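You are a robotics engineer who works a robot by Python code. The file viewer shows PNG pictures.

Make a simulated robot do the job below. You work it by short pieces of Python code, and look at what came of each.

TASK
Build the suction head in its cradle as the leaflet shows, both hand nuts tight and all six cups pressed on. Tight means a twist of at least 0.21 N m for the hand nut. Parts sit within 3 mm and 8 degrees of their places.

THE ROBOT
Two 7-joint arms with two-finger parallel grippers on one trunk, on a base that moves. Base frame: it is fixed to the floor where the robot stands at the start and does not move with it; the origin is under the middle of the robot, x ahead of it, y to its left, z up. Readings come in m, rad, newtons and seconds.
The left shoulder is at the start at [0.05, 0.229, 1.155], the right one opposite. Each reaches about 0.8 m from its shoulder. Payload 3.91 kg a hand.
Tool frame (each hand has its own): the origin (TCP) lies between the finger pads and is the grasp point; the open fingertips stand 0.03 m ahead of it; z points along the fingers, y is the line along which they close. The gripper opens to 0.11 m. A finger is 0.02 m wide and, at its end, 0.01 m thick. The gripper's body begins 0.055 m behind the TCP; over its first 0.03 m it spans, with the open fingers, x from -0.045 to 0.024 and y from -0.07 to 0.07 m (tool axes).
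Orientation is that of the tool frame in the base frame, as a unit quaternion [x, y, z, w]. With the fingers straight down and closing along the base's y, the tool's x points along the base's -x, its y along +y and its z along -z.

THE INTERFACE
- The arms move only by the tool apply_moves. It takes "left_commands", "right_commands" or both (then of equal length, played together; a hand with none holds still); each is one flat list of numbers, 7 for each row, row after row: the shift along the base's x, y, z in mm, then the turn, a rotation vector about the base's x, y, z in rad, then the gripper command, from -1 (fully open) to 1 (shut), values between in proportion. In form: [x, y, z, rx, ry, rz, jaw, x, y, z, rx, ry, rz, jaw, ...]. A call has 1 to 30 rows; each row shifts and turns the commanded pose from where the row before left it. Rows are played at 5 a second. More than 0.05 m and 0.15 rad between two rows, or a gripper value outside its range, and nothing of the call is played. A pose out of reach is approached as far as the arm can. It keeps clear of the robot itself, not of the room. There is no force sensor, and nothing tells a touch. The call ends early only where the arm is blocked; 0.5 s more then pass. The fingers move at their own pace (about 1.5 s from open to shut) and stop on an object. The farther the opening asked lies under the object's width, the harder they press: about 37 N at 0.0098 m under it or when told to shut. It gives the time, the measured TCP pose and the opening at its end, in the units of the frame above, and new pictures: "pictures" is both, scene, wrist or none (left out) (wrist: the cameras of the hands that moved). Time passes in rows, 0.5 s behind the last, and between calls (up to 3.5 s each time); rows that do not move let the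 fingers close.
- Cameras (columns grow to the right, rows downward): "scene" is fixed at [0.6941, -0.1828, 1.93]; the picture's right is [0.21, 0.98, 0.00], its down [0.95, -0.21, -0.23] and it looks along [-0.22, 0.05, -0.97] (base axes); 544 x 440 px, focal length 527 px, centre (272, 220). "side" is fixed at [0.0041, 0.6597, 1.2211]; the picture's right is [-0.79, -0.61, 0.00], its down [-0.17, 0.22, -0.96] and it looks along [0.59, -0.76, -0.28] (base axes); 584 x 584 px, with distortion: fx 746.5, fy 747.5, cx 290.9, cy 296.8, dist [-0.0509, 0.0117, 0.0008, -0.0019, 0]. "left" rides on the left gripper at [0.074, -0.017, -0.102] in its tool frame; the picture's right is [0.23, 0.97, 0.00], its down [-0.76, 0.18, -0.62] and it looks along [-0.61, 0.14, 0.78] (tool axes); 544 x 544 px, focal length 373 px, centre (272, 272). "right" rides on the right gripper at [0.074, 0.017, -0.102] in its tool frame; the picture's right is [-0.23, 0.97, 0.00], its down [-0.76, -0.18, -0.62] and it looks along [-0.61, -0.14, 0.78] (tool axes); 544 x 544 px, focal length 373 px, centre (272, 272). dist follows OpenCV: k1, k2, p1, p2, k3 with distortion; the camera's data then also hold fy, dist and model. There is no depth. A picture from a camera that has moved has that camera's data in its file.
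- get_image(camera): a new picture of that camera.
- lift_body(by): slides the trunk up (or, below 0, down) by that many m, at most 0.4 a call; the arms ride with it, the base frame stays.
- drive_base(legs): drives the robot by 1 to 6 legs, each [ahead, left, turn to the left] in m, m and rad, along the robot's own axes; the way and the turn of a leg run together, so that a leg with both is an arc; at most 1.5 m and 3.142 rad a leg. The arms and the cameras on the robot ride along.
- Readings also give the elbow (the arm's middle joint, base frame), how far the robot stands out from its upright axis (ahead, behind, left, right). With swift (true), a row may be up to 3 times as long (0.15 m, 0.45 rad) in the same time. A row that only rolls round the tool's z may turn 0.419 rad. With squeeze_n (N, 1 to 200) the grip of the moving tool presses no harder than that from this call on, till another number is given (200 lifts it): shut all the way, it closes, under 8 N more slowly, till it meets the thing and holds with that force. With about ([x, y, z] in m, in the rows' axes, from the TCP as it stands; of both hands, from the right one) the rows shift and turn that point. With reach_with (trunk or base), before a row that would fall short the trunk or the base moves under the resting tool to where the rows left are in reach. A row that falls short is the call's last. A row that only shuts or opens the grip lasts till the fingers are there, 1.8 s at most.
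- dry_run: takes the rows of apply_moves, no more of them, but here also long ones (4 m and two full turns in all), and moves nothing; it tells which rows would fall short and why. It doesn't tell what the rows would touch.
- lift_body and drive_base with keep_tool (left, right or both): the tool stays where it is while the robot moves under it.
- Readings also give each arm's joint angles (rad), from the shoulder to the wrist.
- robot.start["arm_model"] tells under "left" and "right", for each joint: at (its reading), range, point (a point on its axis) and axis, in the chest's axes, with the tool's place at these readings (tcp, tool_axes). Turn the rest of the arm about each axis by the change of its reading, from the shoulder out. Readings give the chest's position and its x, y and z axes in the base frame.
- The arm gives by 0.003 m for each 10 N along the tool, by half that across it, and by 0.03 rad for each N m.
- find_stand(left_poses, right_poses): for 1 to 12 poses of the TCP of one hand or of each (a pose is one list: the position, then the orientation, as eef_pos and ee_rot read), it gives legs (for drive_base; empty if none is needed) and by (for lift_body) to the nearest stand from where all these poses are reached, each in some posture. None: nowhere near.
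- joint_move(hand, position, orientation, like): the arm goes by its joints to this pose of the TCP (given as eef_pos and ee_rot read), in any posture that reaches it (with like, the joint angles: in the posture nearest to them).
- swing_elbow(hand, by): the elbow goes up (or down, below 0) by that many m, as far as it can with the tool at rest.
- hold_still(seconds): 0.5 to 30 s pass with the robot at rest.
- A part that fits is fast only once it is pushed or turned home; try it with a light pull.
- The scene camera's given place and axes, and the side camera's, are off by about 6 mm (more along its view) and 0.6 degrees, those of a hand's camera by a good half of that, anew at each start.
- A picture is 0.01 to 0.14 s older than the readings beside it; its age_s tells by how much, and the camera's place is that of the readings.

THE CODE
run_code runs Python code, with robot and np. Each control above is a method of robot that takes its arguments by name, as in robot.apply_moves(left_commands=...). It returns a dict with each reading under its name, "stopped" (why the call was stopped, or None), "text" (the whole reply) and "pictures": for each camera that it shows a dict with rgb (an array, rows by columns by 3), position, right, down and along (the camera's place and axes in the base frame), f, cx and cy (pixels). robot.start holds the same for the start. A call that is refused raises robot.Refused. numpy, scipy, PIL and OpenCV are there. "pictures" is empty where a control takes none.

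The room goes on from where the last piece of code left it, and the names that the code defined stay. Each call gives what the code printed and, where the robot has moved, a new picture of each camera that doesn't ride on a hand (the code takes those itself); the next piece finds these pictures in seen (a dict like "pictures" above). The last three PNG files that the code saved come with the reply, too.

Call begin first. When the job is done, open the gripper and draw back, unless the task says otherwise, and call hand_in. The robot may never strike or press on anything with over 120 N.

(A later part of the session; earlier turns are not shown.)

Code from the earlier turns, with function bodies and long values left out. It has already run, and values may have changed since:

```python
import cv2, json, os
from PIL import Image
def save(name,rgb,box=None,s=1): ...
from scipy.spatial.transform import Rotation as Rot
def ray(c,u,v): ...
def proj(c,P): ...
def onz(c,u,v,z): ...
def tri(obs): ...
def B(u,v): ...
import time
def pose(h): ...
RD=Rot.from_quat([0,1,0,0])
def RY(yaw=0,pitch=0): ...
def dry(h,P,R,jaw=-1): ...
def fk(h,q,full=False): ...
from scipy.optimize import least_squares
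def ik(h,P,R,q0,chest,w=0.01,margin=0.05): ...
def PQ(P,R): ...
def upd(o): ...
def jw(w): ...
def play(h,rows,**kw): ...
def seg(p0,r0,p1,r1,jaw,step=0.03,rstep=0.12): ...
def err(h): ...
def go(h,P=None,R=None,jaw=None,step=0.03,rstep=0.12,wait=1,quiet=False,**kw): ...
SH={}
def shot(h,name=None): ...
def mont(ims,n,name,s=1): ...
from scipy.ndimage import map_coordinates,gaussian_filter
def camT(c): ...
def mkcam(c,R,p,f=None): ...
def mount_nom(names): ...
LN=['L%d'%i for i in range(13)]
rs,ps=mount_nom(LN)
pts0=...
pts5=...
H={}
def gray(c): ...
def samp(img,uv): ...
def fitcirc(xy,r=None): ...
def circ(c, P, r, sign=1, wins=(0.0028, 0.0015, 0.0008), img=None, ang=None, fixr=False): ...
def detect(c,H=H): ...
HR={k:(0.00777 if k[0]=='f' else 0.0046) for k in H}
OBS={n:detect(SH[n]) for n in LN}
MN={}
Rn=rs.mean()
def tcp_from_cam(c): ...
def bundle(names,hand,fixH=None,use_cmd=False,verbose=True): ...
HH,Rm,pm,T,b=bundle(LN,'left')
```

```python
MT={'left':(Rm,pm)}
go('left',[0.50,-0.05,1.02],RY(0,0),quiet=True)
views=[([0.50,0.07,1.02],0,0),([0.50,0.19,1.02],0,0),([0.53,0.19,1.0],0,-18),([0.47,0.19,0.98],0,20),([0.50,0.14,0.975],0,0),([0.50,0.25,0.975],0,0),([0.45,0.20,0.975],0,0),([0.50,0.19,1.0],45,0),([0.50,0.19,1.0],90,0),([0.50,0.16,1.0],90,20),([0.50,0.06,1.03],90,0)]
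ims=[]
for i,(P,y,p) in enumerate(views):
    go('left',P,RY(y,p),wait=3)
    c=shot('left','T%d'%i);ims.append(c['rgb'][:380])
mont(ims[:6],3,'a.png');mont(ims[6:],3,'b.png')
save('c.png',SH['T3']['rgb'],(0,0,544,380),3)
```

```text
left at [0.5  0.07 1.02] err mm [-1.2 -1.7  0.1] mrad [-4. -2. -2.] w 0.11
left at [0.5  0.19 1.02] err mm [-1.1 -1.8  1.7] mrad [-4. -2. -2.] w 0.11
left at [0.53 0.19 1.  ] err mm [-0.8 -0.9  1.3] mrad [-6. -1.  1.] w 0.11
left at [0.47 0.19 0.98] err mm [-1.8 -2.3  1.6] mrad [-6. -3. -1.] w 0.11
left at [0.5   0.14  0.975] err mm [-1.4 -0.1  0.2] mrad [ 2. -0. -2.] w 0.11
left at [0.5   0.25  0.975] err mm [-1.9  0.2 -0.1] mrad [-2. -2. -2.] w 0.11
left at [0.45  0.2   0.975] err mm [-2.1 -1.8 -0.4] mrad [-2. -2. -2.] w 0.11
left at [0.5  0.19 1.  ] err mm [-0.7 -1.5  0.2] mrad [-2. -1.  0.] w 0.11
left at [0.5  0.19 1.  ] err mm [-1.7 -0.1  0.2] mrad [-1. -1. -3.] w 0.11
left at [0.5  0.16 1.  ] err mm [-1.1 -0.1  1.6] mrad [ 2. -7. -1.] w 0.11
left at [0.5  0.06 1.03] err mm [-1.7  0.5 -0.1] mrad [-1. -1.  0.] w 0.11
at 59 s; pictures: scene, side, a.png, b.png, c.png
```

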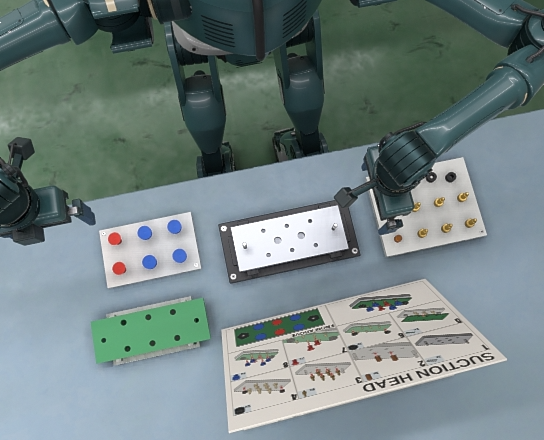

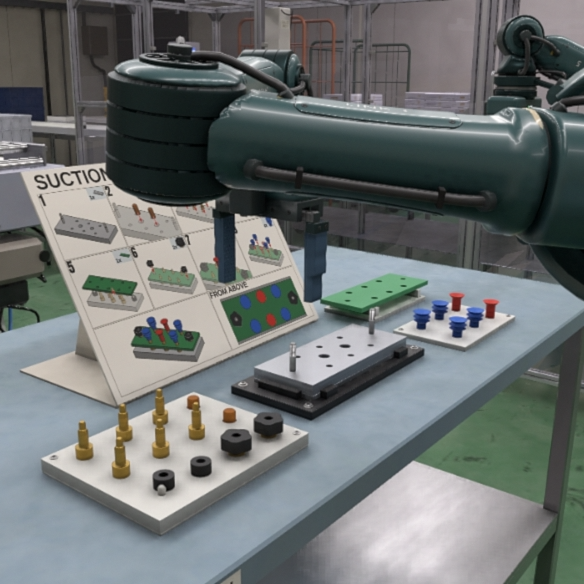

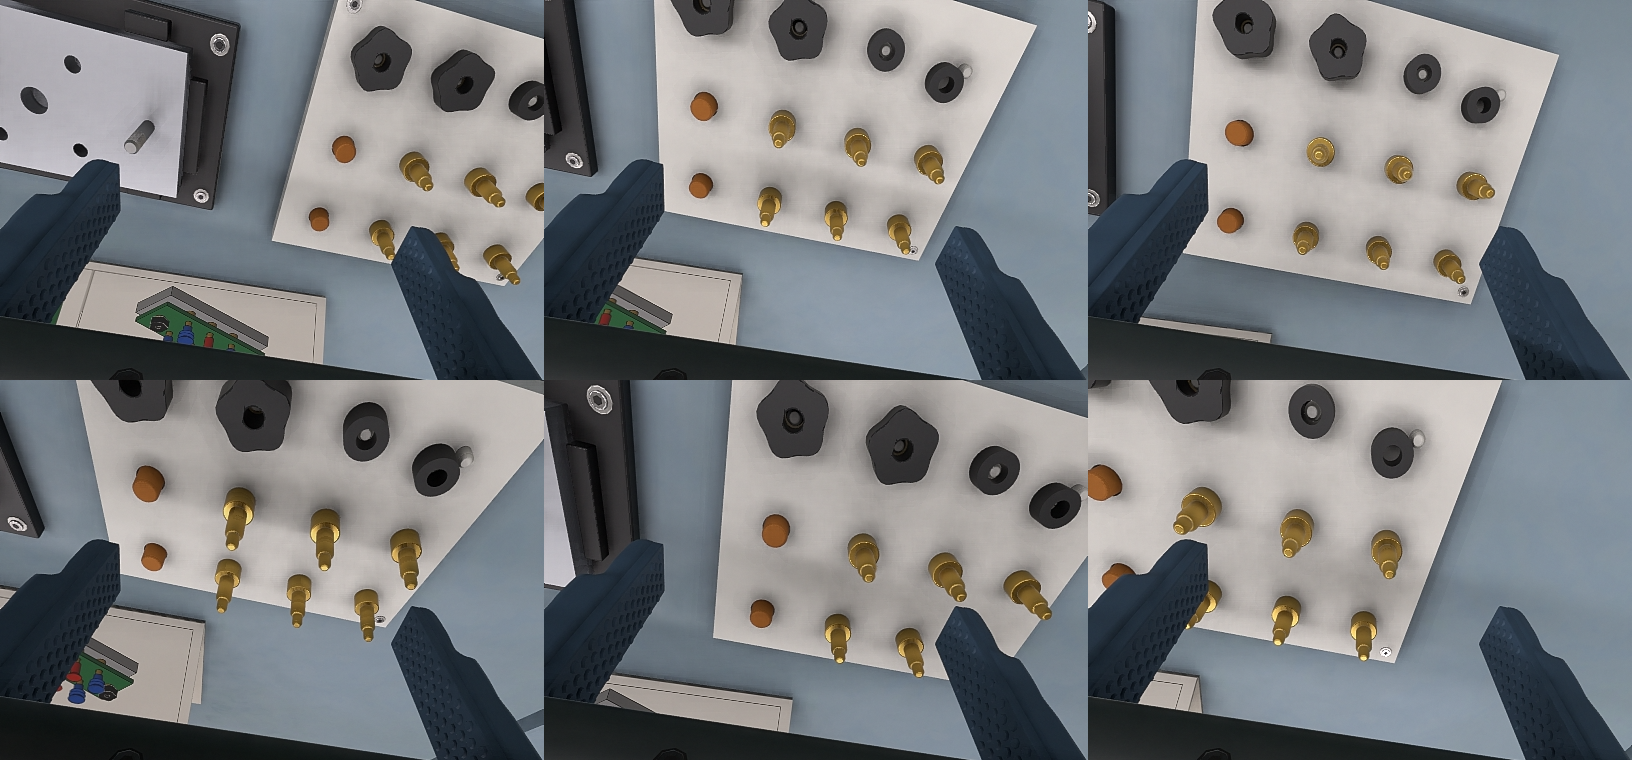

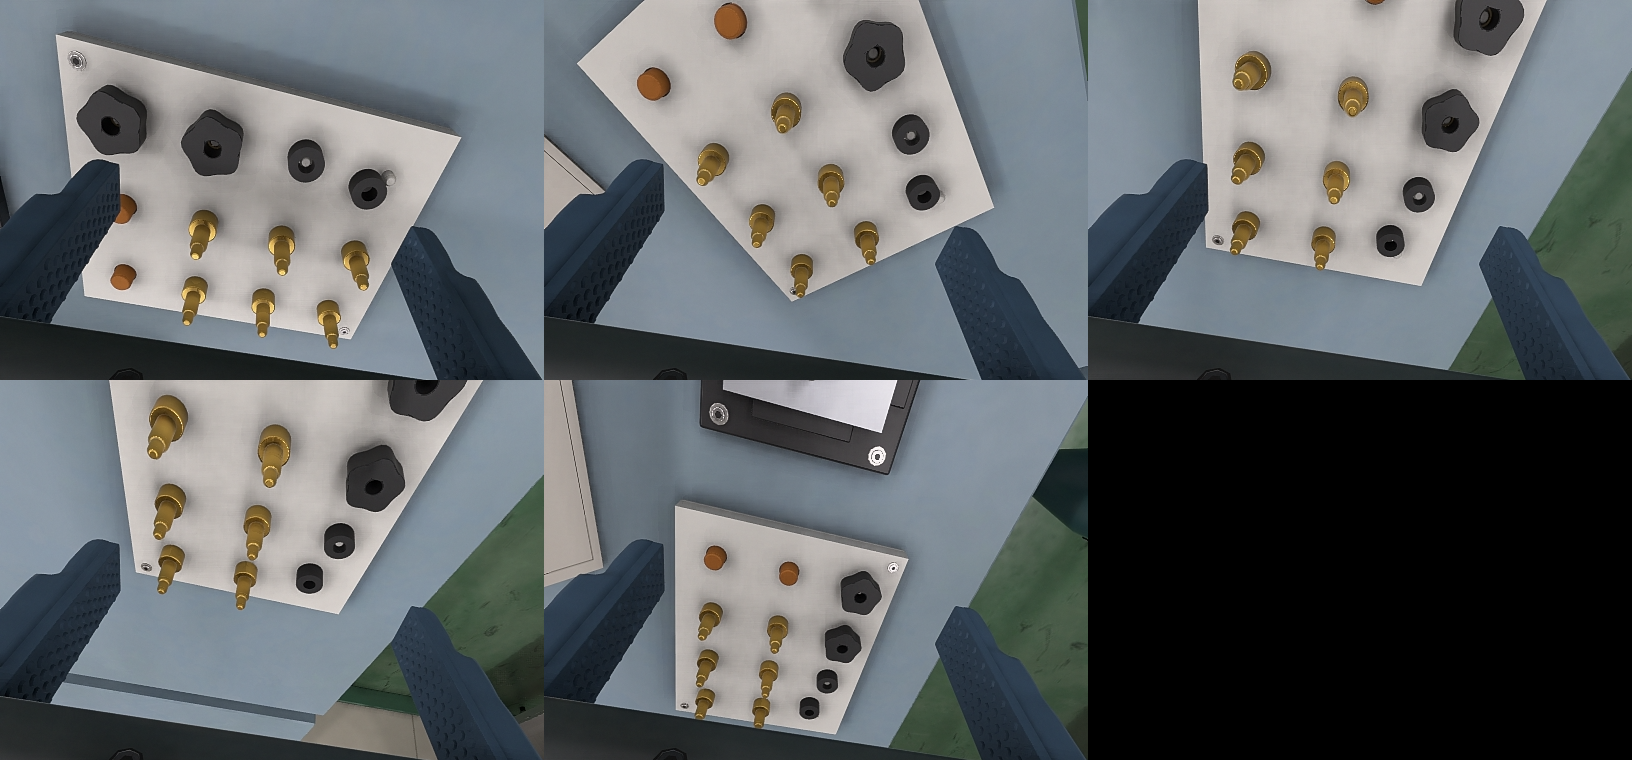

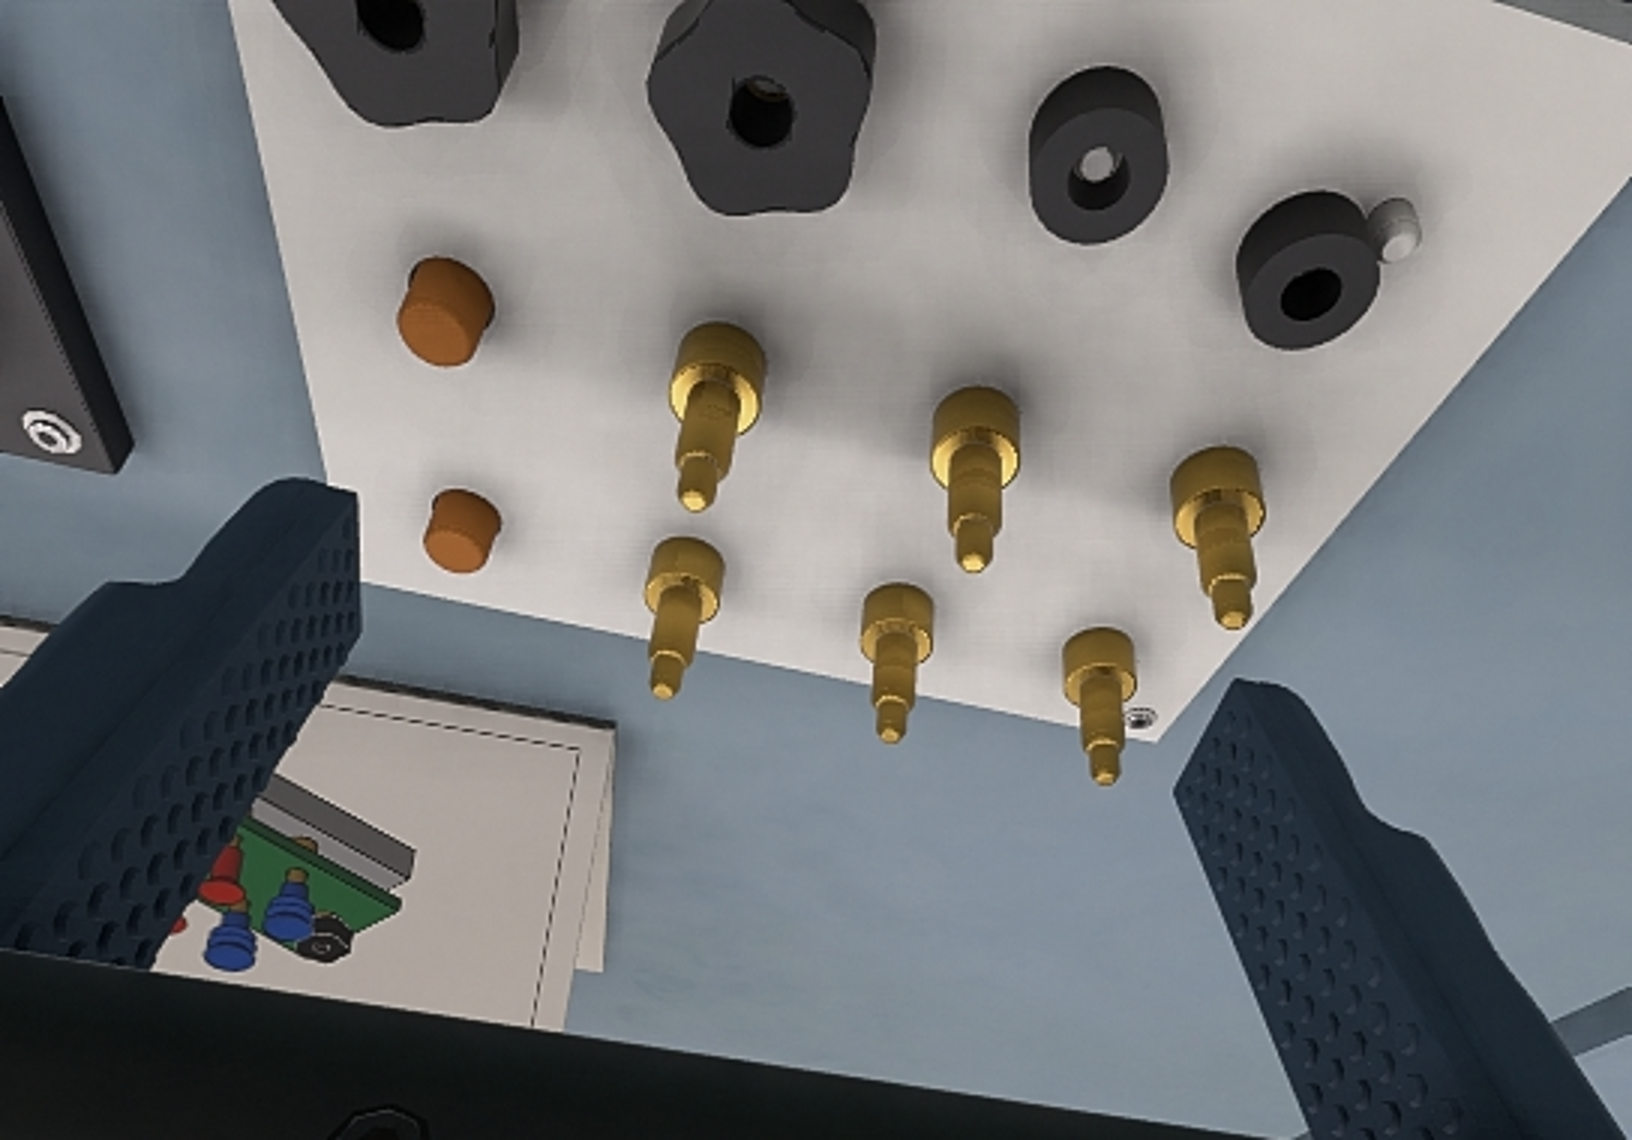

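```python
def tcp_est(c):
    p1,r1=c['meas'];p2,r2=tcp_from_cam(c)
    return 0.55*p1+0.45*p2, Rot.concatenate([r1,r2]).mean()
def setcam(c,T=None):
    T=tcp_est(c) if T is None else T
    Rm,pm=MT[c['hand']];c['T']=T
    return mkcam(c,T[1]*Rm,T[0]+T[1].apply(pm))
def cam(n):
    c=SH[n] if isinstance(n,str) else n
    return setcam(c,c.get('T'))
for j,n in enumerate(LN): SH[n]['T']=T[j]
o1=lambda u,v:(cam('T1'),u-544,v);o6=lambda u,v:(cam('T6'),u,v);o10=lambda u,v:(cam('T10'),u-544,v-380);o3=lambda u,v:(cam('T3'),u/3-.33,v/3-.33)
I={}
for k,ob in dict(c00=[o6(56,35),o10(909,558)],c01=[o6(461,137),o10(836,734),o1(1036,25)],c11=[o6(350,339),o10(676,710),o1(918,260)],c10=[o6(85,296),o10(675,505)],
  F0=[o1(704,106),o10(789,575),o3(441,326)],F1=[o1(701,185),o10(715,560),o6(123,279),o3(459,545)],
  S0=[o1(778,144),o6(197,255),o10(775,651),o3(694,498)],S1=[o1(860,162),o6(282,272),o10(765,694),o3(973,561)],S2=[o1(938,180),o6(363,287),o10(760,724),o3(1235,618)],
  S3=[o1(764,223),o6(188,321),o10(704,637),o3(663,690)],S4=[o1(837,237),o6(262,333),o10(700,683),o3(890,735)],S5=[o1(906,251),o6(333,345),o10(698,715),o3(1106,777)],
  N0=[o6(111,126),o10(860,597)],N1=[o6(212,149),o10(842,649),o3(762,112)],P0=[o6(306,164),o10(827,683),o3(1098,180)],P1=[o6(369,195),o10(809,711),o3(1311,293)],peg=[o6(390,181),o3(1399,245),o1(967,72)]).items():
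    I[k],e=tri(ob);print(k,I[k]*1000,np.round(np.array(e)*1000,1))
c0=cam('L0');c5=cam('L5');c1=cam('L1');c9=cam('L9');c12=cam('L12');c11=cam('L11');c8=cam('L8')
for k,ob in dict(m00=[(c0,61,34),(c1,65,31),(c12,162,69)],m01=[(c0,484,141),(c9,496,36),(c11,411,133)],m11=[(c9,473,205),(c11,347,274),(c5,169,293)],m10=[(c9,138,262),(c12,155,237)],
   stR=[(c1,76,146),(c12,184,207),(c9,119,230),(c8,150,53)],stL=[(c9,469,167),(c11,351,242),(c5,226,305),(c1,450,226)],
   s00=[(c0,45,9),(c1,51,17),(c12,139,40),(c9,55,119)],s01=[(c0,497,127),(c1,493,132),(c11,432,117),(c9,512,12)],s10=[(c12,137,222),(c9,129,256),(c8,76,50)],s11=[(c11,361,266),(c9,484,193),(c5,161,279)]).items():
    I[k],e=tri(ob);print(k,I[k]*1000,np.round(np.array(e)*1000,1))
```

```text
c00 [418.8677  88.5623 866.0212] [0.6 0.6]
c01 [418.8811 298.6397 866.3237] [0.5 0.7 0.3]
c11 [588.3531 298.0325 867.2859] [0.  0.4 0.4]
c10 [589.1206  88.7706 866.1082] [0.5 0.5]
F0 [503.6849 119.0256 873.8811] [0.5 0.6 0.8]
F1 [558.231  119.3779 874.4309] [0.9 0.7 0.3 1.1]
S0 [503.964  169.0934 903.4104] [1.2 0.7 0.7 0.3]
S1 [504.6124 218.707  902.6375] [0.6 0.6 0.9 0.6]
S2 [505.3743 269.2409 899.1757] [1.2 2.3 5.8 2.5]
S3 [558.2286 168.7384 903.6104] [1.4 0.8 1.4 0.4]
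S4 [559.2073 218.6803 902.6223] [0.6 0.1 1.2 0.6]
S5 [562.1665 270.0282 898.4061] [1.2 1.7 5.  2.3]
N0 [449.0602 118.7895 884.5108] [0.3 0.3]
N1 [448.8643 169.0301 885.079 ] [0.4 0.1 0.4]
P0 [449.504  219.2079 875.4461] [0.2 1.1 1. ]
P1 [457.7893 259.1403 876.5475] [1.  1.1 0.4]
peg [449.1446 269.4372 872.9747] [0.3 0.3 0. ]
m00 [ 469.5878 -205.7125  882.0165] [0.1 0.1 0.2]
m01 [469.0267  13.747  883.7776] [0.2 0.2 0.1]
m11 [552.7068  10.184  894.5882] [1.1 1.1 2.1]
m10 [ 558.1328 -205.0814  884.1535] [0.2 0.2]
stR [ 514.7475 -185.9337  917.1586] [0.3 0.3 0.4 0.4]
stL [514.7341  -6.1362 917.6378] [0.6 0.8 1.  1. ]
s00 [ 464.1743 -220.397   863.8421] [0.3 0.2 0.2 0.1]
s01 [464.0905  29.2935 863.5017] [0.2 0.2 0.2 0.4]
s10 [ 563.9557 -220.7338  864.6048] [0.2 0.1 0.2]
s11 [566.2229  30.8001 861.4456] [0.5 0.6 0.1]
at 59 s; pictures: none, as the robot has not moved
```

```python
from scipy.spatial import ConvexHull
PAR={}
def rgbf(c):
    if 'rf' not in c: c['rf']=np.stack([gaussian_filter(np.asarray(c['rgb'],float)[...,k],0.55) for k in range(3)],-1)
    return c['rf']
def P2(c,X): return proj(c,X).reshape(-1,2)
def hull_eq(uv):
    try: return ConvexHull(uv).equations
    except Exception: return None
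def sdist(eqs,uv):
    d=np.full(len(uv),1e9)
    for e in eqs:
        if e is not None: d=np.minimum(d,(uv@e[:,:2].T+e[:,2]).max(1))
    return d
def rv(v): return Rot.from_rotvec(v).as_matrix()
# frames: fn(par,T)->(origin m, R matrix); par in mm / mrad
def wframe(key):
    def f(par,T=None):
        p=par[key];return p[:3]*1e-3,rv(p[3:6]*1e-3)
    return f
def sub(fr,off):
    def f(par,T=None):
        o,R=fr(par,T);d=off(par) if callable(off) else off
        return o+R@(np.array(d,float)*1e-3),R
    return f
RDm=RD.as_matrix()
def hframe(key):   # held: params in the tool frame turned so that axes equal base axes at default orientation
    def f(par,T):
        p=par[key];M=T[1].as_matrix()@RDm.T
        return T[0]+M@(p[:3]*1e-3),M@rv(p[3:6]*1e-3)
    return f
class Seg:
    solid=False
    def __init__(s,name,fr,ends,w=None,n=30,trim=0.03,wt=1): s.name=name;s.fr=fr;s.ends=ends;s.w=w;s.n=n;s.trim=trim;s.wt=wt
    def pts(s,sp,par,T):
        o,R=s.fr(par,T);A,B_=s.ends(par) if callable(s.ends) else s.ends;A=np.array(A,float);B_=np.array(B_,float)
        return o+((A+np.outer(sp,B_-A))*1e-3)@R.T
    def gen(s,c,par,T):
        sp=np.linspace(s.trim,1-s.trim,s.n);X=s.pts(sp,par,T)
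        ok=(X-c['position'])@c['along']>0.02
        uv=P2(c,X);t=P2(c,s.pts(sp+1e-3,par,T))-uv;t/=np.linalg.norm(t,axis=1)[:,None]
        n=np.stack([-t[:,1],t[:,0]],1)  # outward for CCW (seen from above)
        return sp[ok],uv[ok],n[ok]
class Circ:
    solid=False
    def __init__(s,name,fr,r,w=None,n=28,wt=1): s.name=name;s.fr=fr;s.r=r;s.w=w;s.n=n;s.wt=wt
    def pts(s,sp,par,T):
        o,R=s.fr(par,T);r=(s.r(par) if callable(s.r) else s.r)*1e-3
        return o+np.stack([r*np.cos(sp),r*np.sin(sp),0*sp],1)@R.T
    def gen(s,c,par,T):
        sp=np.linspace(0,2*np.pi,s.n,endpoint=False);X=s.pts(sp,par,T);ok=(X-c['position'])@c['along']>0.02
        uv=P2(c,X);t=P2(c,s.pts(sp+1e-3,par,T))-uv;t/=np.linalg.norm(t,axis=1)[:,None]
        n=np.stack([-t[:,1],t[:,0]],1);n*=np.sign(((uv-uv.mean(0))*n).sum(1))[:,None]
        return sp[ok],uv[ok],n[ok]
class Rev:
    solid=True
    def __init__(s,name,fr,prof,w=None,use=True,wt=1,zr=None): s.name=name;s.fr=fr;s.prof=prof;s.w=w;s.use=use;s.wt=wt;s.zr=zr
    def pr(s,par): return np.array(s.prof(par) if callable(s.prof) else s.prof,float)*1e-3
    def pts(s,sp,par,T):
        o,R=s.fr(par,T);p=s.pr(par);i=sp[:,0].astype(int);t=sp[:,1:2];j=np.minimum(i+1,len(p)-1)
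        q=p[i]*(1-t)+p[j]*t;a=sp[:,2]
        return o+np.stack([q[:,0]*np.cos(a),q[:,0]*np.sin(a),q[:,1]],1)@R.T
    def hulls(s,c,par,T):
        p=s.pr(par);a=np.linspace(0,2*np.pi,48,endpoint=False);o,R=s.fr(par,T)
        if (o-c['position'])@c['along']<0.05: return []
        cs=[P2(c,s.pts(np.stack([a*0+i,a*0,a],1),par,T)) for i in range(len(p))]
        return [hull_eq(np.r_[cs[i],cs[i+1]]) for i in range(len(p)-1)]
    def gen(s,c,par,T):
        o,R=s.fr(par,T);p=s.pr(par);C=R.T@(c['position']-o);rho=np.hypot(C[0],C[1]);ph=np.arctan2(C[1],C[0]);sp=[];dd=[]
        E=s.hulls(c,par,T)
        if not E: return np.zeros((0,3)),np.zeros((0,2)),np.zeros((0,2))
        for i in range(len(p)):
            n=int(max(10,2*np.pi*p[i,0]/0.0013))
            for a in np.linspace(0,2*np.pi,n,endpoint=False): sp.append((i,0,a));dd.append((0,0,1e-3))
            if i+1<len(p):
                dr,dz=p[i+1]-p[i]
                if abs(dz)>0.0012:
                    k=(p[i,0]+dr*(C[2]-p[i,1])/dz)/max(rho,1e-6)
                    if abs(k)<1:
                        m=max(1,int(abs(dz)/0.0016))
                        for sg in(-1,1):
                            for t in (np.arange(m)+.5)/m: sp.append((i,t,ph+sg*np.arccos(k)));dd.append((0,1e-3,0))
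        sp=np.array(sp);dd=np.array(dd);X=s.pts(sp,par,T);uv=P2(c,X);t=P2(c,s.pts(sp+dd,par,T))-uv;t/=np.linalg.norm(t,axis=1)[:,None]+1e-12
        n=np.stack([-t[:,1],t[:,0]],1)
        zz=(X-o)@R[:,2];ax=P2(c,o+np.outer(zz,R[:,2]));n*=np.sign(((uv-ax)*n).sum(1))[:,None]
        ok=(sdist(E,uv)>-0.12)&(sdist(E,uv+1.5*n)>1.1)
        if s.zr: ok&=(zz*1e3>s.zr[0])&(zz*1e3<s.zr[1])
        return sp[ok],uv[ok],n[ok]
FB=[(-0.0125,0.0125,-0.0007,0.0125,-0.005,0.0315),(-0.014,0.014,-0.0007,0.021,-0.06,0.012)]
def handhulls(c,T):
    E=[]
    if 'hand' not in c: return E
    w=c['w']/2
    for sg in(-1,1):
        for x0,x1,y0,y1,z0,z1 in FB:
            X=np.array([[x,sg*(w+y),z] for x in(x0,x1) for y in(y0,y1) for z in(z0,z1)])
            E.append(hull_eq(P2(c,T[0]+T[1].apply(X))))
    a,b=(314,392) if c['hand']=='left' else (392,314)
    E.append(hull_eq(np.array([[-50,a-(b-a)/11],[594,b+(b-a)/11],[594,900],[-50,900]],float)))
    return E
def measure(c,feats,par,T,win,minstr=5):
    img=rgbf(c);Hh,Ww=img.shape[:2];HE=handhulls(c,T);SE={f.name:f.hulls(c,par,T) for f in feats if f.solid};out=[]
    ss=np.arange(-win-1,win+1.01,0.25)
    for f in feats:
        if not getattr(f,'use',True): continue
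        sp,uv,n=f.gen(c,par,T)
        if len(uv)==0: continue
        ok=(uv[:,0]>win+2)&(uv[:,0]<Ww-3-win)&(uv[:,1]>win+2)&(uv[:,1]<Hh-3-win)
        if not getattr(f,'nohand',False): ok&=sdist(HE,uv)>1.5
        for k,E in SE.items():
            if k!=f.name and not (getattr(f,'front',False)) and k not in getattr(f,'ign',()): ok&=sdist(E,uv)>2.0
        sp,uv,n=sp[ok],uv[ok],n[ok]
        if len(uv)==0: continue
        Q=uv[:,None,:]+ss[None,:,None]*n[:,None,:]
        v=np.stack([samp(img[...,k],Q) for k in range(3)],-1);g=np.gradient(gaussian_filter(v,(0,1.2,0),mode='nearest'),0.25,axis=1)
        g=np.linalg.norm(g,axis=2)/1.73 if f.w is None else g@np.array(f.w,float)
        loc=np.zeros(g.shape,bool);loc[:,1:-1]=(g[:,1:-1]>=g[:,:-2])&(g[:,1:-1]>g[:,2:]);loc&=(np.abs(ss)<=win)[None]
        sc_=np.where(loc,g*np.exp(-0.5*(ss/win)**2)[None],-1);k=np.clip(sc_.argmax(1),1,len(ss)-2);ii=np.arange(len(k))
        ok=(sc_[ii,k]>0)&(g[ii,k]>minstr)
        a,b_,d=g[ii,k-1],g[ii,k],g[ii,k+1];off=ss[k]+0.25*0.5*(a-d)/np.minimum(a-2*b_+d,-1e-6)
        if ok.any(): out.append((f,sp[ok],(uv+off[:,None]*n)[ok],n[ok],np.minimum(1,b_[ok]/20)*f.wt))
    return out
def fit(views,free,wins=(5,3,2,1.5),posesig=(0.4,0.7),par=None,prior=None,sig=0.25,mount=None,verbose=False):
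    # views: list of (picture, feats); free: {key: sigma array (0 = fixed)}
    par=dict(PAR if par is None else par);prior=dict(par) if prior is None else {**par,**prior}
    idx=[(k,i,s) for k,v in free.items() for i,s in enumerate(np.broadcast_to(v,np.shape(par[k]))) if s>0];n0=len(idx)
    T0=[tcp_est(c) if 'hand' in c else None for c,_ in views]
    x=np.r_[[par[k][i] for k,i,s in idx],np.zeros(6*len(views))].astype(float)
    for j,(c,_) in enumerate(views):
        if 'T' in c and T0[j]: x[n0+6*j:n0+6*j+6]=np.r_[(c['T'][0]-T0[j][0])*1e3,(c['T'][1]*T0[j][1].inv()).as_rotvec()*1e3]
    xp=np.r_[[prior[k][i] for k,i,s in idx],np.zeros(6*len(views))];sg=np.r_[[s for k,i,s in idx],np.tile(np.repeat(posesig,3),len(views))]
    def getpar(x):
        p=dict(par)
        for k in free: p[k]=np.array(par[k],float)
        for (k,i,s),v in zip(idx,x): p[k][i]=v
        return p
    def getcam(x,j,p):
        c=views[j][0];d=x[n0+6*j:n0+6*j+6]*1e-3
        if T0[j] is None:
            R,pp=camT(c);return mkcam(c,Rot.from_rotvec(d[3:])*R,pp+d[:3]),None
        T=(T0[j][0]+d[:3],Rot.from_rotvec(d[3:])*T0[j][1]);Rm,pm=MT[c['hand']]
        if 'mnt' in free: Rm=Rm*Rot.from_rotvec(p['mnt'][3:]*1e-3);pm=pm+p['mnt'][:3]*1e-3
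        return mkcam(c,T[1]*Rm,T[0]+T[1].apply(pm)),T
    def res(x,j,M,p=None):
        p=getpar(x) if p is None else p;c,T=getcam(x,j,p)
        if not M: return np.zeros(0)
        X=np.concatenate([f.pts(sp,p,T) for f,sp,uv,n,w in M])
        return ((P2(c,X)-np.concatenate([m[2] for m in M]))*np.concatenate([m[3] for m in M])).sum(1)
    for c,_ in views: rgbf(c)
    for win in wins:
        p=getpar(x);Ms=[]
        for j,(c,fe) in enumerate(views):
            cc,T=getcam(x,j,p);Ms.append(measure(cc,fe,p,T,win))
        rs_=[res(x,j,Ms[j]) for j in range(len(views))];off=np.r_[0,np.cumsum([len(r) for r in rs_])]
        J=np.zeros((off[-1],len(x)))
        for i in range(len(x)):
            x2=x.copy();x2[i]+=0.02;p2=getpar(x2)
            for j in (range(len(views)) if i<n0 else [(i-n0)//6]): J[off[j]:off[j+1],i]=(res(x2,j,Ms[j],p2)-rs_[j])/0.02
        r0=np.concatenate(rs_);w0=np.concatenate([m[4] for M in Ms for m in M]) if len(r0) else np.zeros(0);dx=np.zeros(len(x))
        for sc_ in np.geomspace(win*0.6,max(sig,win*0.12),10):
            r=r0+J@dx;w=w0/(1+(r/sc_)**2)**1.5/(sig*1.5)**2
            A=J.T@(J*w[:,None])+np.diag(1/sg**2);dx=np.linalg.solve(A,-J.T@(w*r0)-(x-xp)/sg**2)
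        x=x+dx
    p=getpar(x);sdv=np.sqrt(np.diag(np.linalg.inv(A)));r=r0+J@dx
    out=dict(par=p,T=[],cams=[],M=Ms,sd={},n=[],med=[],dT=[],Tsd=[],r=[])
    for k in free: out['sd'][k]=np.zeros(np.shape(p[k]))
    for (k,i,s),v in zip(idx,sdv): out['sd'][k][i]=v
    for j in range(len(views)):
        cc,T=getcam(x,j,p);out['T'].append(T);out['cams'].append(cc);rr=r[off[j]:off[j+1]];out['r'].append(rr)
        out['n'].append((int((np.abs(rr)<0.5).sum()),len(rr)));out['med'].append(float(np.median(np.abs(rr))) if len(rr) else 0);out['dT'].append(x[n0+6*j:n0+6*j+6]);out['Tsd'].append(sdv[n0+6*j:n0+6*j+6])
    if verbose:
        for k in free: print(k,p[k].round(2),'sd',out['sd'][k].round(2))
        for j in range(len(views)): print(j,out['n'][j],round(out['med'][j],3),out['dT'][j].round(2))
    return out
def draw(o,j=0,box=None,s=3,feats=None):
    c=o['cams'][j];box=box or (0,0,c['rgb'].shape[1],min(380,c['rgb'].shape[0]))
    im=np.array(Image.fromarray(np.asarray(c['rgb']).astype(np.uint8)).crop(box).resize((int((box[2]-box[0])*s),int((box[3]-box[1])*s)),Image.BICUBIC))
    def dot(u,col,r=1):
        if np.all(np.abs(u)<5000): cv2.circle(im,(int(round((u[0]-box[0]+.5)*s-.5)),int(round((u[1]-box[1]+.5)*s-.5))),r,col,-1)
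    for f in feats or []:
        for u in f.gen(c,o['par'],o['T'][j])[1]: dot(u,(0,200,255))
    k=0
    for f,sp,uv,n,w in o['M'][j]:
        for u in P2(c,f.pts(sp,o['par'],o['T'][j])):
            dot(u,(0,255,0) if abs(o['r'][j][k])<0.5 else (255,0,0));k+=1
    return im
def rect(name,fr,dim,w=None,n=(40,18),z=0):
    # dim(par)->(hx,hy); CCW from above
    S_=[(1,-1),(1,1),(-1,1),(-1,-1)];out=[]
    for i in range(4):
        a,b=S_[i],S_[(i+1)%4]
        def ends(par,a=a,b=b):
            hx,hy=dim(par) if callable(dim) else dim
            return (a[0]*hx,a[1]*hy,z),(b[0]*hx,b[1]*hy,z)
        out.append(Seg(name+str(i),fr,ends,w,n[i%2]))
    return out
GR=np.array([1,1,1.])/3
PAR['man']=np.array([514.49,-95.65,882.3,0,0,0.]);PAR['mdim']=np.array([45.,110]);PAR['hr']=np.array([4.6,7.77]);PAR['stud']=np.array([90.,4.0,35.,1.0]);PAR['mnt']=np.zeros(6)
FM=wframe('man')
HL={'a0':(-25,-48),'a1':(-25,0),'a2':(-25,48),'b0':(25,-48),'b1':(25,0),'b2':(25,48),'f0':(0,-24),'f1':(0,24)}
holeF={k:Circ('h'+k,sub(FM,(*v,0)),(lambda p,k=k:p['hr'][1 if k[0]=='f' else 0]),GR) for k,v in HL.items()}
manE=rect('me',FM,lambda p:p['mdim'],-GR)
studF={k:Rev('stud'+k,sub(FM,(lambda p,s=s:(0,s*p['stud'][0],0))),lambda p:[(p['stud'][1],0),(p['stud'][1],p['stud'][2]-p['stud'][3]),(p['stud'][1]-p['stud'][3],p['stud'][2])],None,wt=0.4) for k,s in(('L',1),('R',-1))}
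fe=list(holeF.values())+manE+list(studF.values())
t0=time.time()
o=fit([(SH[n],fe) for n in LN],{'man':[3,3,3,5,5,10],'mdim':2,'hr':0.5,'stud':[1,1,2,0.5],'mnt':[1,1,3,3,3,3]},verbose=True)
print(time.time()-t0)
save('a.png',draw(o,9));save('b.png',draw(o,12))
```

```text
man [514.49 -95.69 882.36  -0.18   0.07   0.84] sd [0.16 0.16 0.83 0.58 0.69 1.85]
mdim [ 45.09 110.1 ] sd [0.01 0.03]
hr [4.47 7.56] sd [0.01 0.01]
stud [90.03  3.92 35.66  0.94] sd [0.02 0.01 0.49 0.48]
mnt [-0.11  0.05  0.22 -0.2  -0.04 -0.89] sd [0.19 0.23 0.83 0.6  1.2  1.52]
0 (373, 373) 0.11 [-0.27 -0.71  0.34  0.29  0.06 -1.11]
1 (399, 401) 0.129 [ 0.44  0.15  0.18 -0.26 -0.18  0.48]
2 (376, 387) 0.126 [-0.28 -0.17 -0.48  0.01 -0.07  0.11]
3 (424, 431) 0.11 [ 0.09 -0.22  0.69  0.03  0.15 -0.67]
4 (349, 360) 0.122 [-0.42 -0.15  0.46  0.15  0.12  0.17]
5 (349, 362) 0.134 [-0.2   0.49 -0.83  0.09  0.09  0.07]
6 (310, 325) 0.101 [ 0.06  0.65 -0.39  0.34 -0.01  0.35]
7 (356, 368) 0.134 [ 0.08 -0.8  -0.09 -0.45 -0.09  0.07]
8 (441, 451) 0.108 [-0.31  0.35  0.08  0.14  0.31  0.07]
9 (416, 427) 0.122 [ 0.37 -0.24 -0.82 -0.34  0.03  0.14]
10 (432, 442) 0.114 [ 0.12  0.64  0.02  0.52 -0.07  0.02]
11 (316, 329) 0.122 [ 0.41  0.13  0.57 -0.2  -0.18  0.26]
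12 (375, 388) 0.131 [-0.11 -0.13  0.26 -0.27 -0.09  0.12]
2.8404688835144043
at 59 s; pictures: a.png, b.png
```

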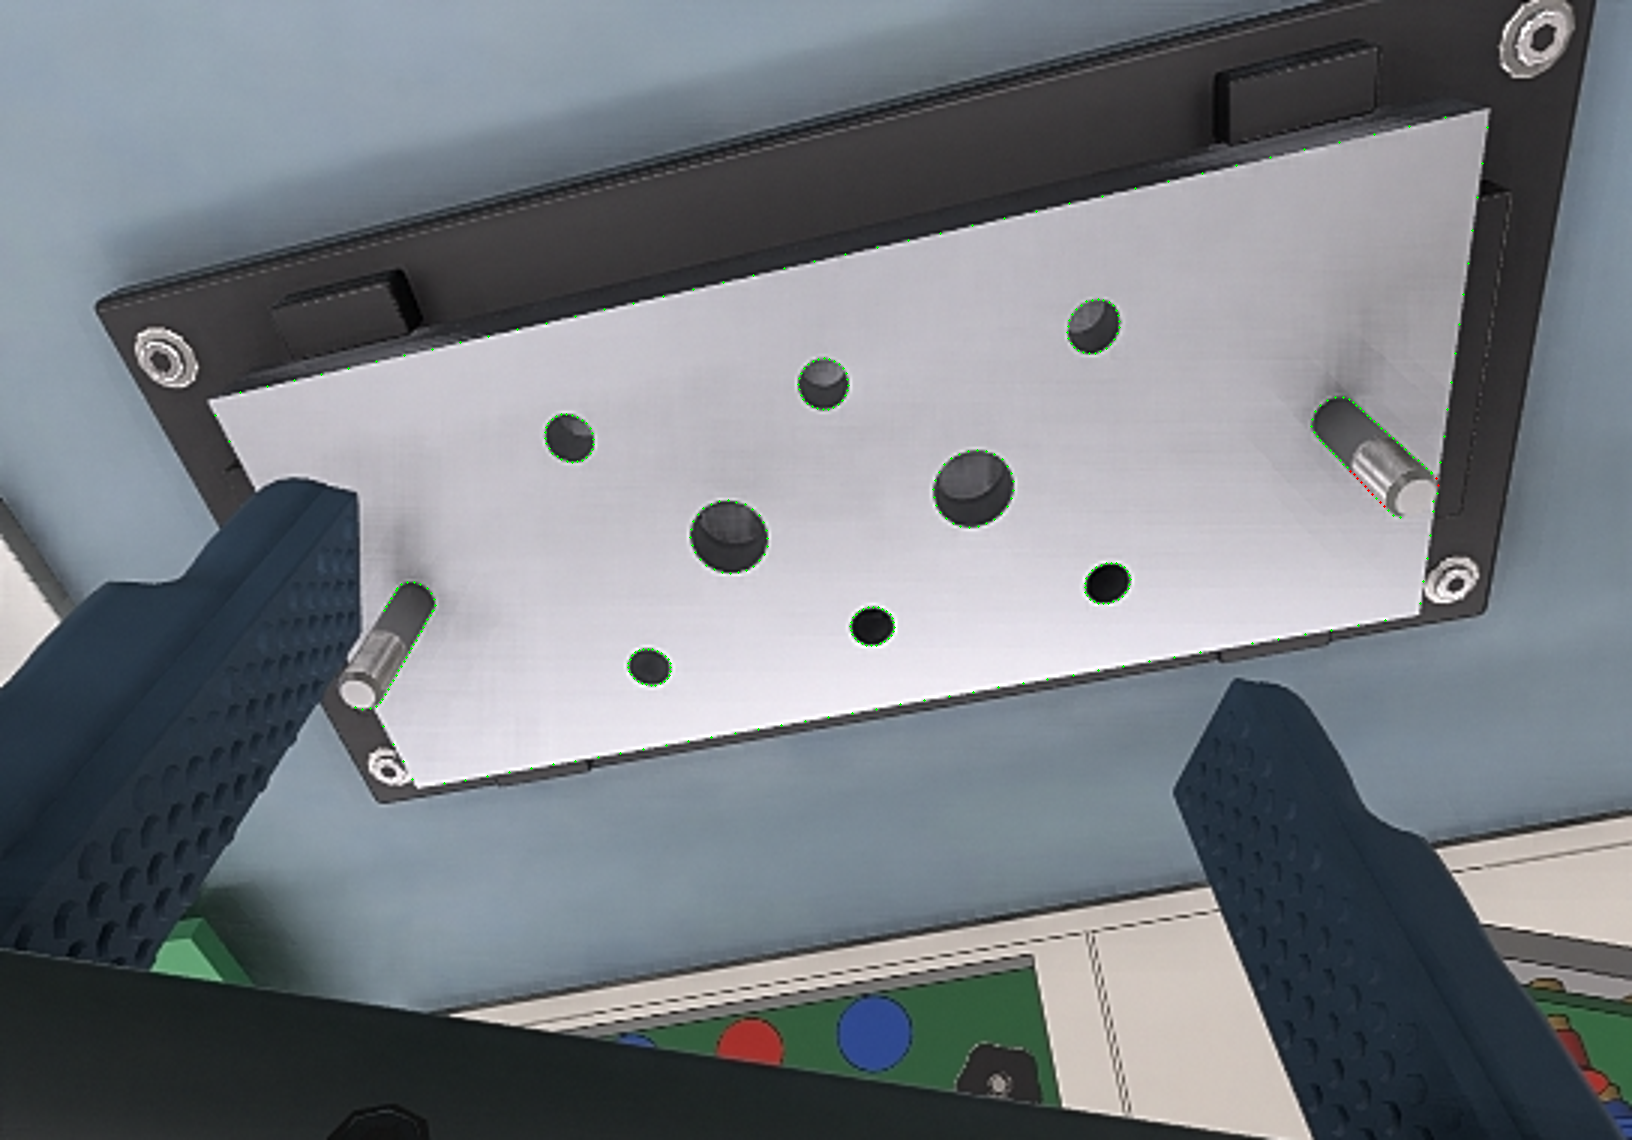

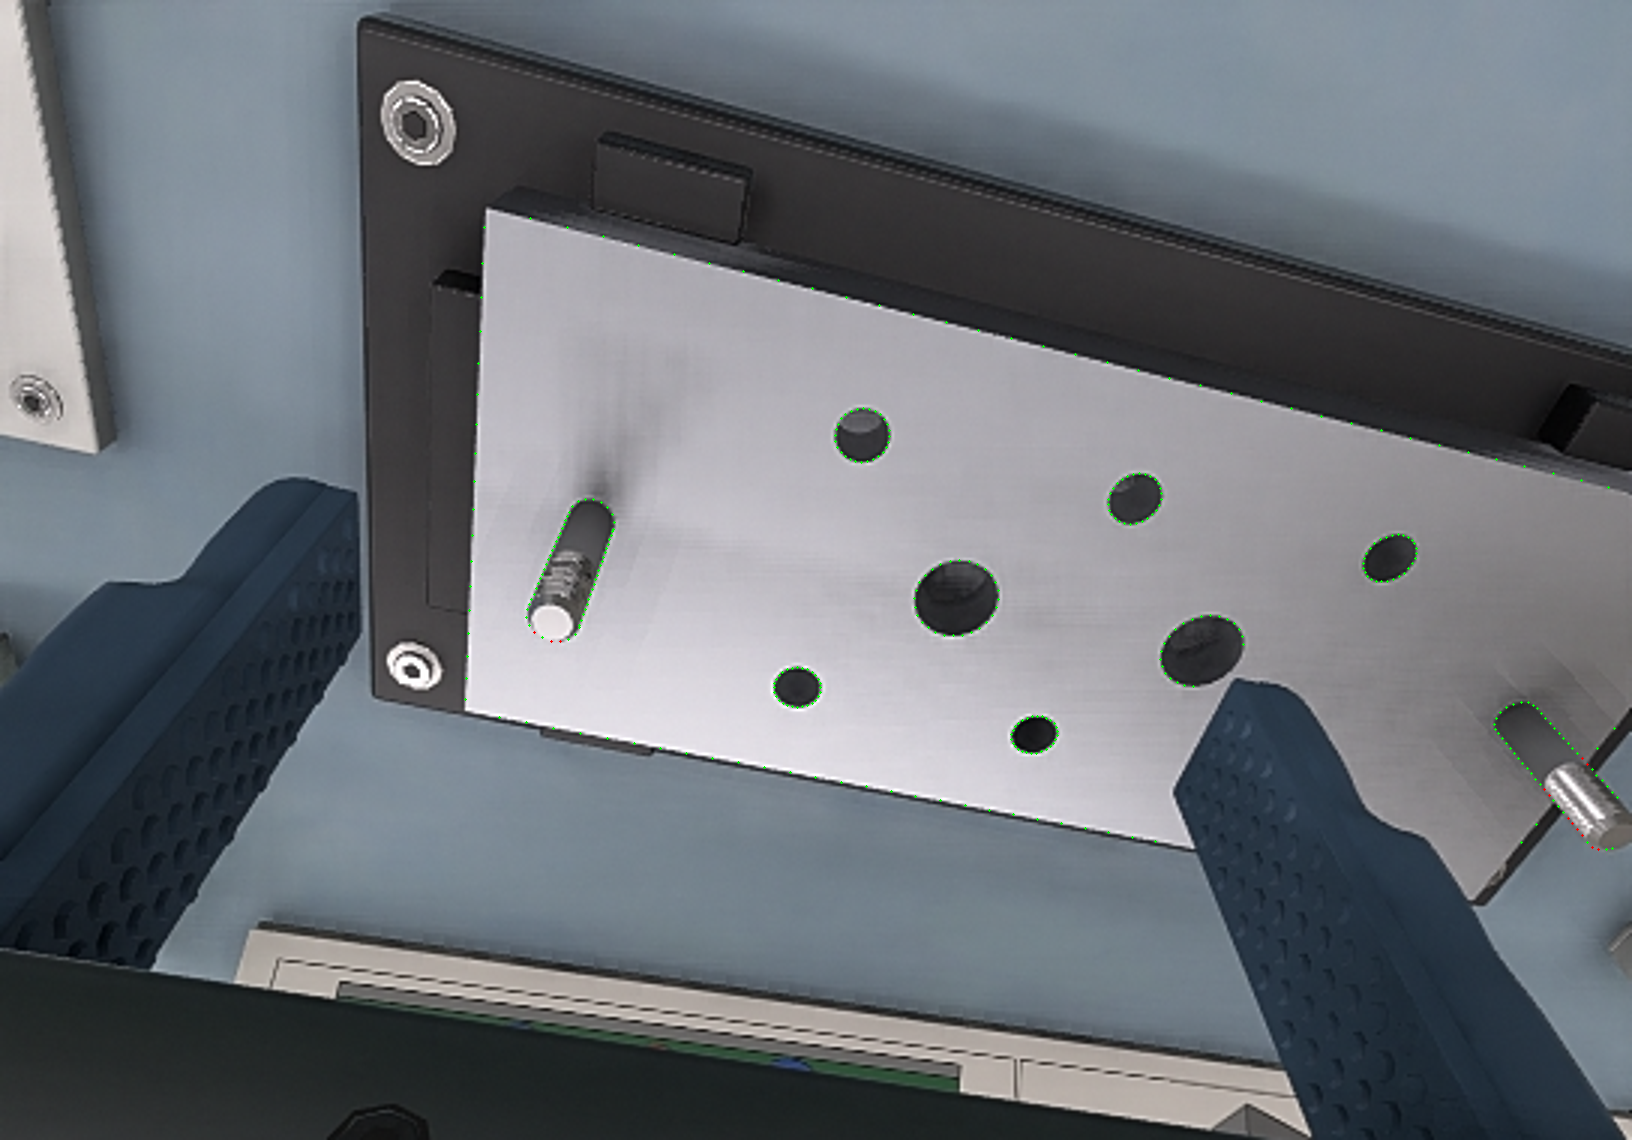

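```python
PAR.update({k:o['par'][k] for k in('man','mdim','hr','stud')});PAR['man'][3:]=0
for j,n in enumerate(LN): SH[n]['T']=o['T'][j]
PAR['tray']=np.array([503.9,193.6,866.3,0,0,0.]);PAR['tdim']=np.array([85.,105])
FT=wframe('tray');trayE=rect('te',FT,lambda p:p['tdim'],-GR,n=(40,34))
BL=np.array([-0.3,0,1.0])
PAR['stem']=np.array([8,10,4.5,28,3,38,1.0]);PAR['filt']=np.array([7,9,1.]);PAR['spc']=np.array([10,10.])
def stemprof(p):
    a=p['stem'];return [(a[0],0),(a[0],a[1]),(a[2],a[1]),(a[2],a[3]-1),(a[2]-1,a[3]),(a[4],a[3]),(a[4],a[5]-a[6]*1.5),(a[4]-a[6],a[5])]
def filtprof(p):
    a=p['filt'];return [(a[0],0),(a[0],a[1]-a[2]),(a[0]-a[2],a[1])]
def spcprof(p):
    a=p['spc'];return [(a[0],0),(a[0],a[1])]
def rel(fr,key):
    def f(par,T=None):
        o,R=fr(par,T);p=par[key];return o+R@(p[:3]*1e-3),R@rv(p[3:6]*1e-3)
    return f
TP={}
for i in range(6):
    PAR['S%d'%i]=np.array([55*(i//3),-25+50*(i%3),0,0,0,0.]);TP['S%d'%i]=Rev('S%d'%i,rel(FT,'S%d'%i),stemprof,BL)
for i in range(2):
    PAR['F%d'%i]=np.array([55*i,-75,0,0,0,0.]);TP['F%d'%i]=Rev('F%d'%i,rel(FT,'F%d'%i),filtprof,BL,zr=(1.5,99))
    PAR['N%d'%i]=np.array([-55,-75+50*i,0,0,0,0.]);TP['N%d'%i]=Rev('N%d'%i,rel(FT,'N%d'%i),[(18,0),(18,19)],GR,use=False)
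PAR['P0']=np.array([-55,25,0,0,0,0.]);PAR['P1']=np.array([-46.2,65.6,0,0,0,0.])
for i in range(2): TP['P%d'%i]=Rev('P%d'%i,rel(FT,'P%d'%i),spcprof,GR)
TN=['T%d'%i for i in range(11)]
feT=trayE+list(TP.values())
free={'tray':[3,3,3,0,0,10],'tdim':2,'stem':[2,2,1,2,1,2,0.3],'filt':[1,2,0.5],'spc':[2,2]}
for k in TP:
    if k[0]!='N': free[k]=[1,1,0,0,0,0]
o=fit([(SH[n],feT) for n in TN],free,wins=(6,5,3,2,1.5),verbose=True)
save('a.png',draw(o,3));save('b.png',draw(o,6))
```

```text
tray [504.26 194.11 866.81   0.     0.    -0.18] sd [0.15 0.15 0.32 0.   0.   0.29]
tdim [ 85.05 105.02] sd [0.11 0.14]
stem [ 8.4  11.68  4.88 28.74  3.22 37.88  1.16] sd [0.01 0.05 0.01 0.07 0.02 0.15 0.1 ]
filt [ 6.92 11.35  0.86] sd [0.02 0.47 0.46]
spc [ 9.92 11.75] sd [0.02 0.05]
S0 [  0.02 -25.02   0.     0.     0.     0.  ] sd [0.02 0.04 0.   0.   0.   0.  ]
S1 [-0.   25.01  0.    0.    0.    0.  ] sd [0.02 0.04 0.   0.   0.   0.  ]
S2 [-0.01 75.04  0.    0.    0.    0.  ] sd [0.03 0.1  0.   0.   0.   0.  ]
S3 [ 55.07 -25.05   0.     0.     0.     0.  ] sd [0.08 0.04 0.   0.   0.   0.  ]
S4 [55.07 25.    0.    0.    0.    0.  ] sd [0.08 0.04 0.   0.   0.   0.  ]
S5 [55.07 75.03  0.    0.    0.    0.  ] sd [0.08 0.1  0.   0.   0.   0.  ]
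F0 [ -0.04 -75.02   0.     0.     0.     0.  ] sd [0.04 0.1  0.   0.   0.   0.  ]
F1 [ 54.95 -75.04   0.     0.     0.     0.  ] sd [0.09 0.1  0.   0.   0.   0.  ]
P0 [-55.03  25.04   0.     0.     0.     0.  ] sd [0.07 0.04 0.   0.   0.   0.  ]
P1 [-46.87  64.61   0.     0.     0.     0.  ] sd [0.07 0.09 0.   0.   0.   0.  ]
0 (461, 475) 0.135 [-0.14 -0.49 -0.25 -0.59  0.25 -0.78]
1 (674, 711) 0.127 [-0.03  0.57 -0.24 -0.39 -0.27 -0.17]
2 (616, 658) 0.135 [ 0.18 -0.1  -0.07 -0.06  0.26 -0.9 ]
3 (757, 771) 0.119 [ 0.3  -0.13  0.45  0.62 -0.61 -0.06]
4 (613, 641) 0.124 [ 0.17 -0.95 -0.   -0.7  -0.75 -0.02]
5 (524, 562) 0.133 [ 0.02  0.18 -0.33  0.02 -0.16  0.85]
6 (742, 769) 0.137 [ 0.22  0.29  0.06  0.05 -0.29  0.85]
7 (695, 729) 0.11 [-0.56  0.28  0.16  0.27  0.14 -0.35]
8 (620, 633) 0.129 [-0.14  0.02 -0.2  -0.09  0.26  0.24]
9 (708, 709) 0.126 [-0.23  0.05 -0.14 -0.36  0.33  0.32]
10 (757, 765) 0.144 [ 0.22  0.27  0.56  0.98 -0.02  0.03]
at 59 s; pictures: a.png, b.png
```

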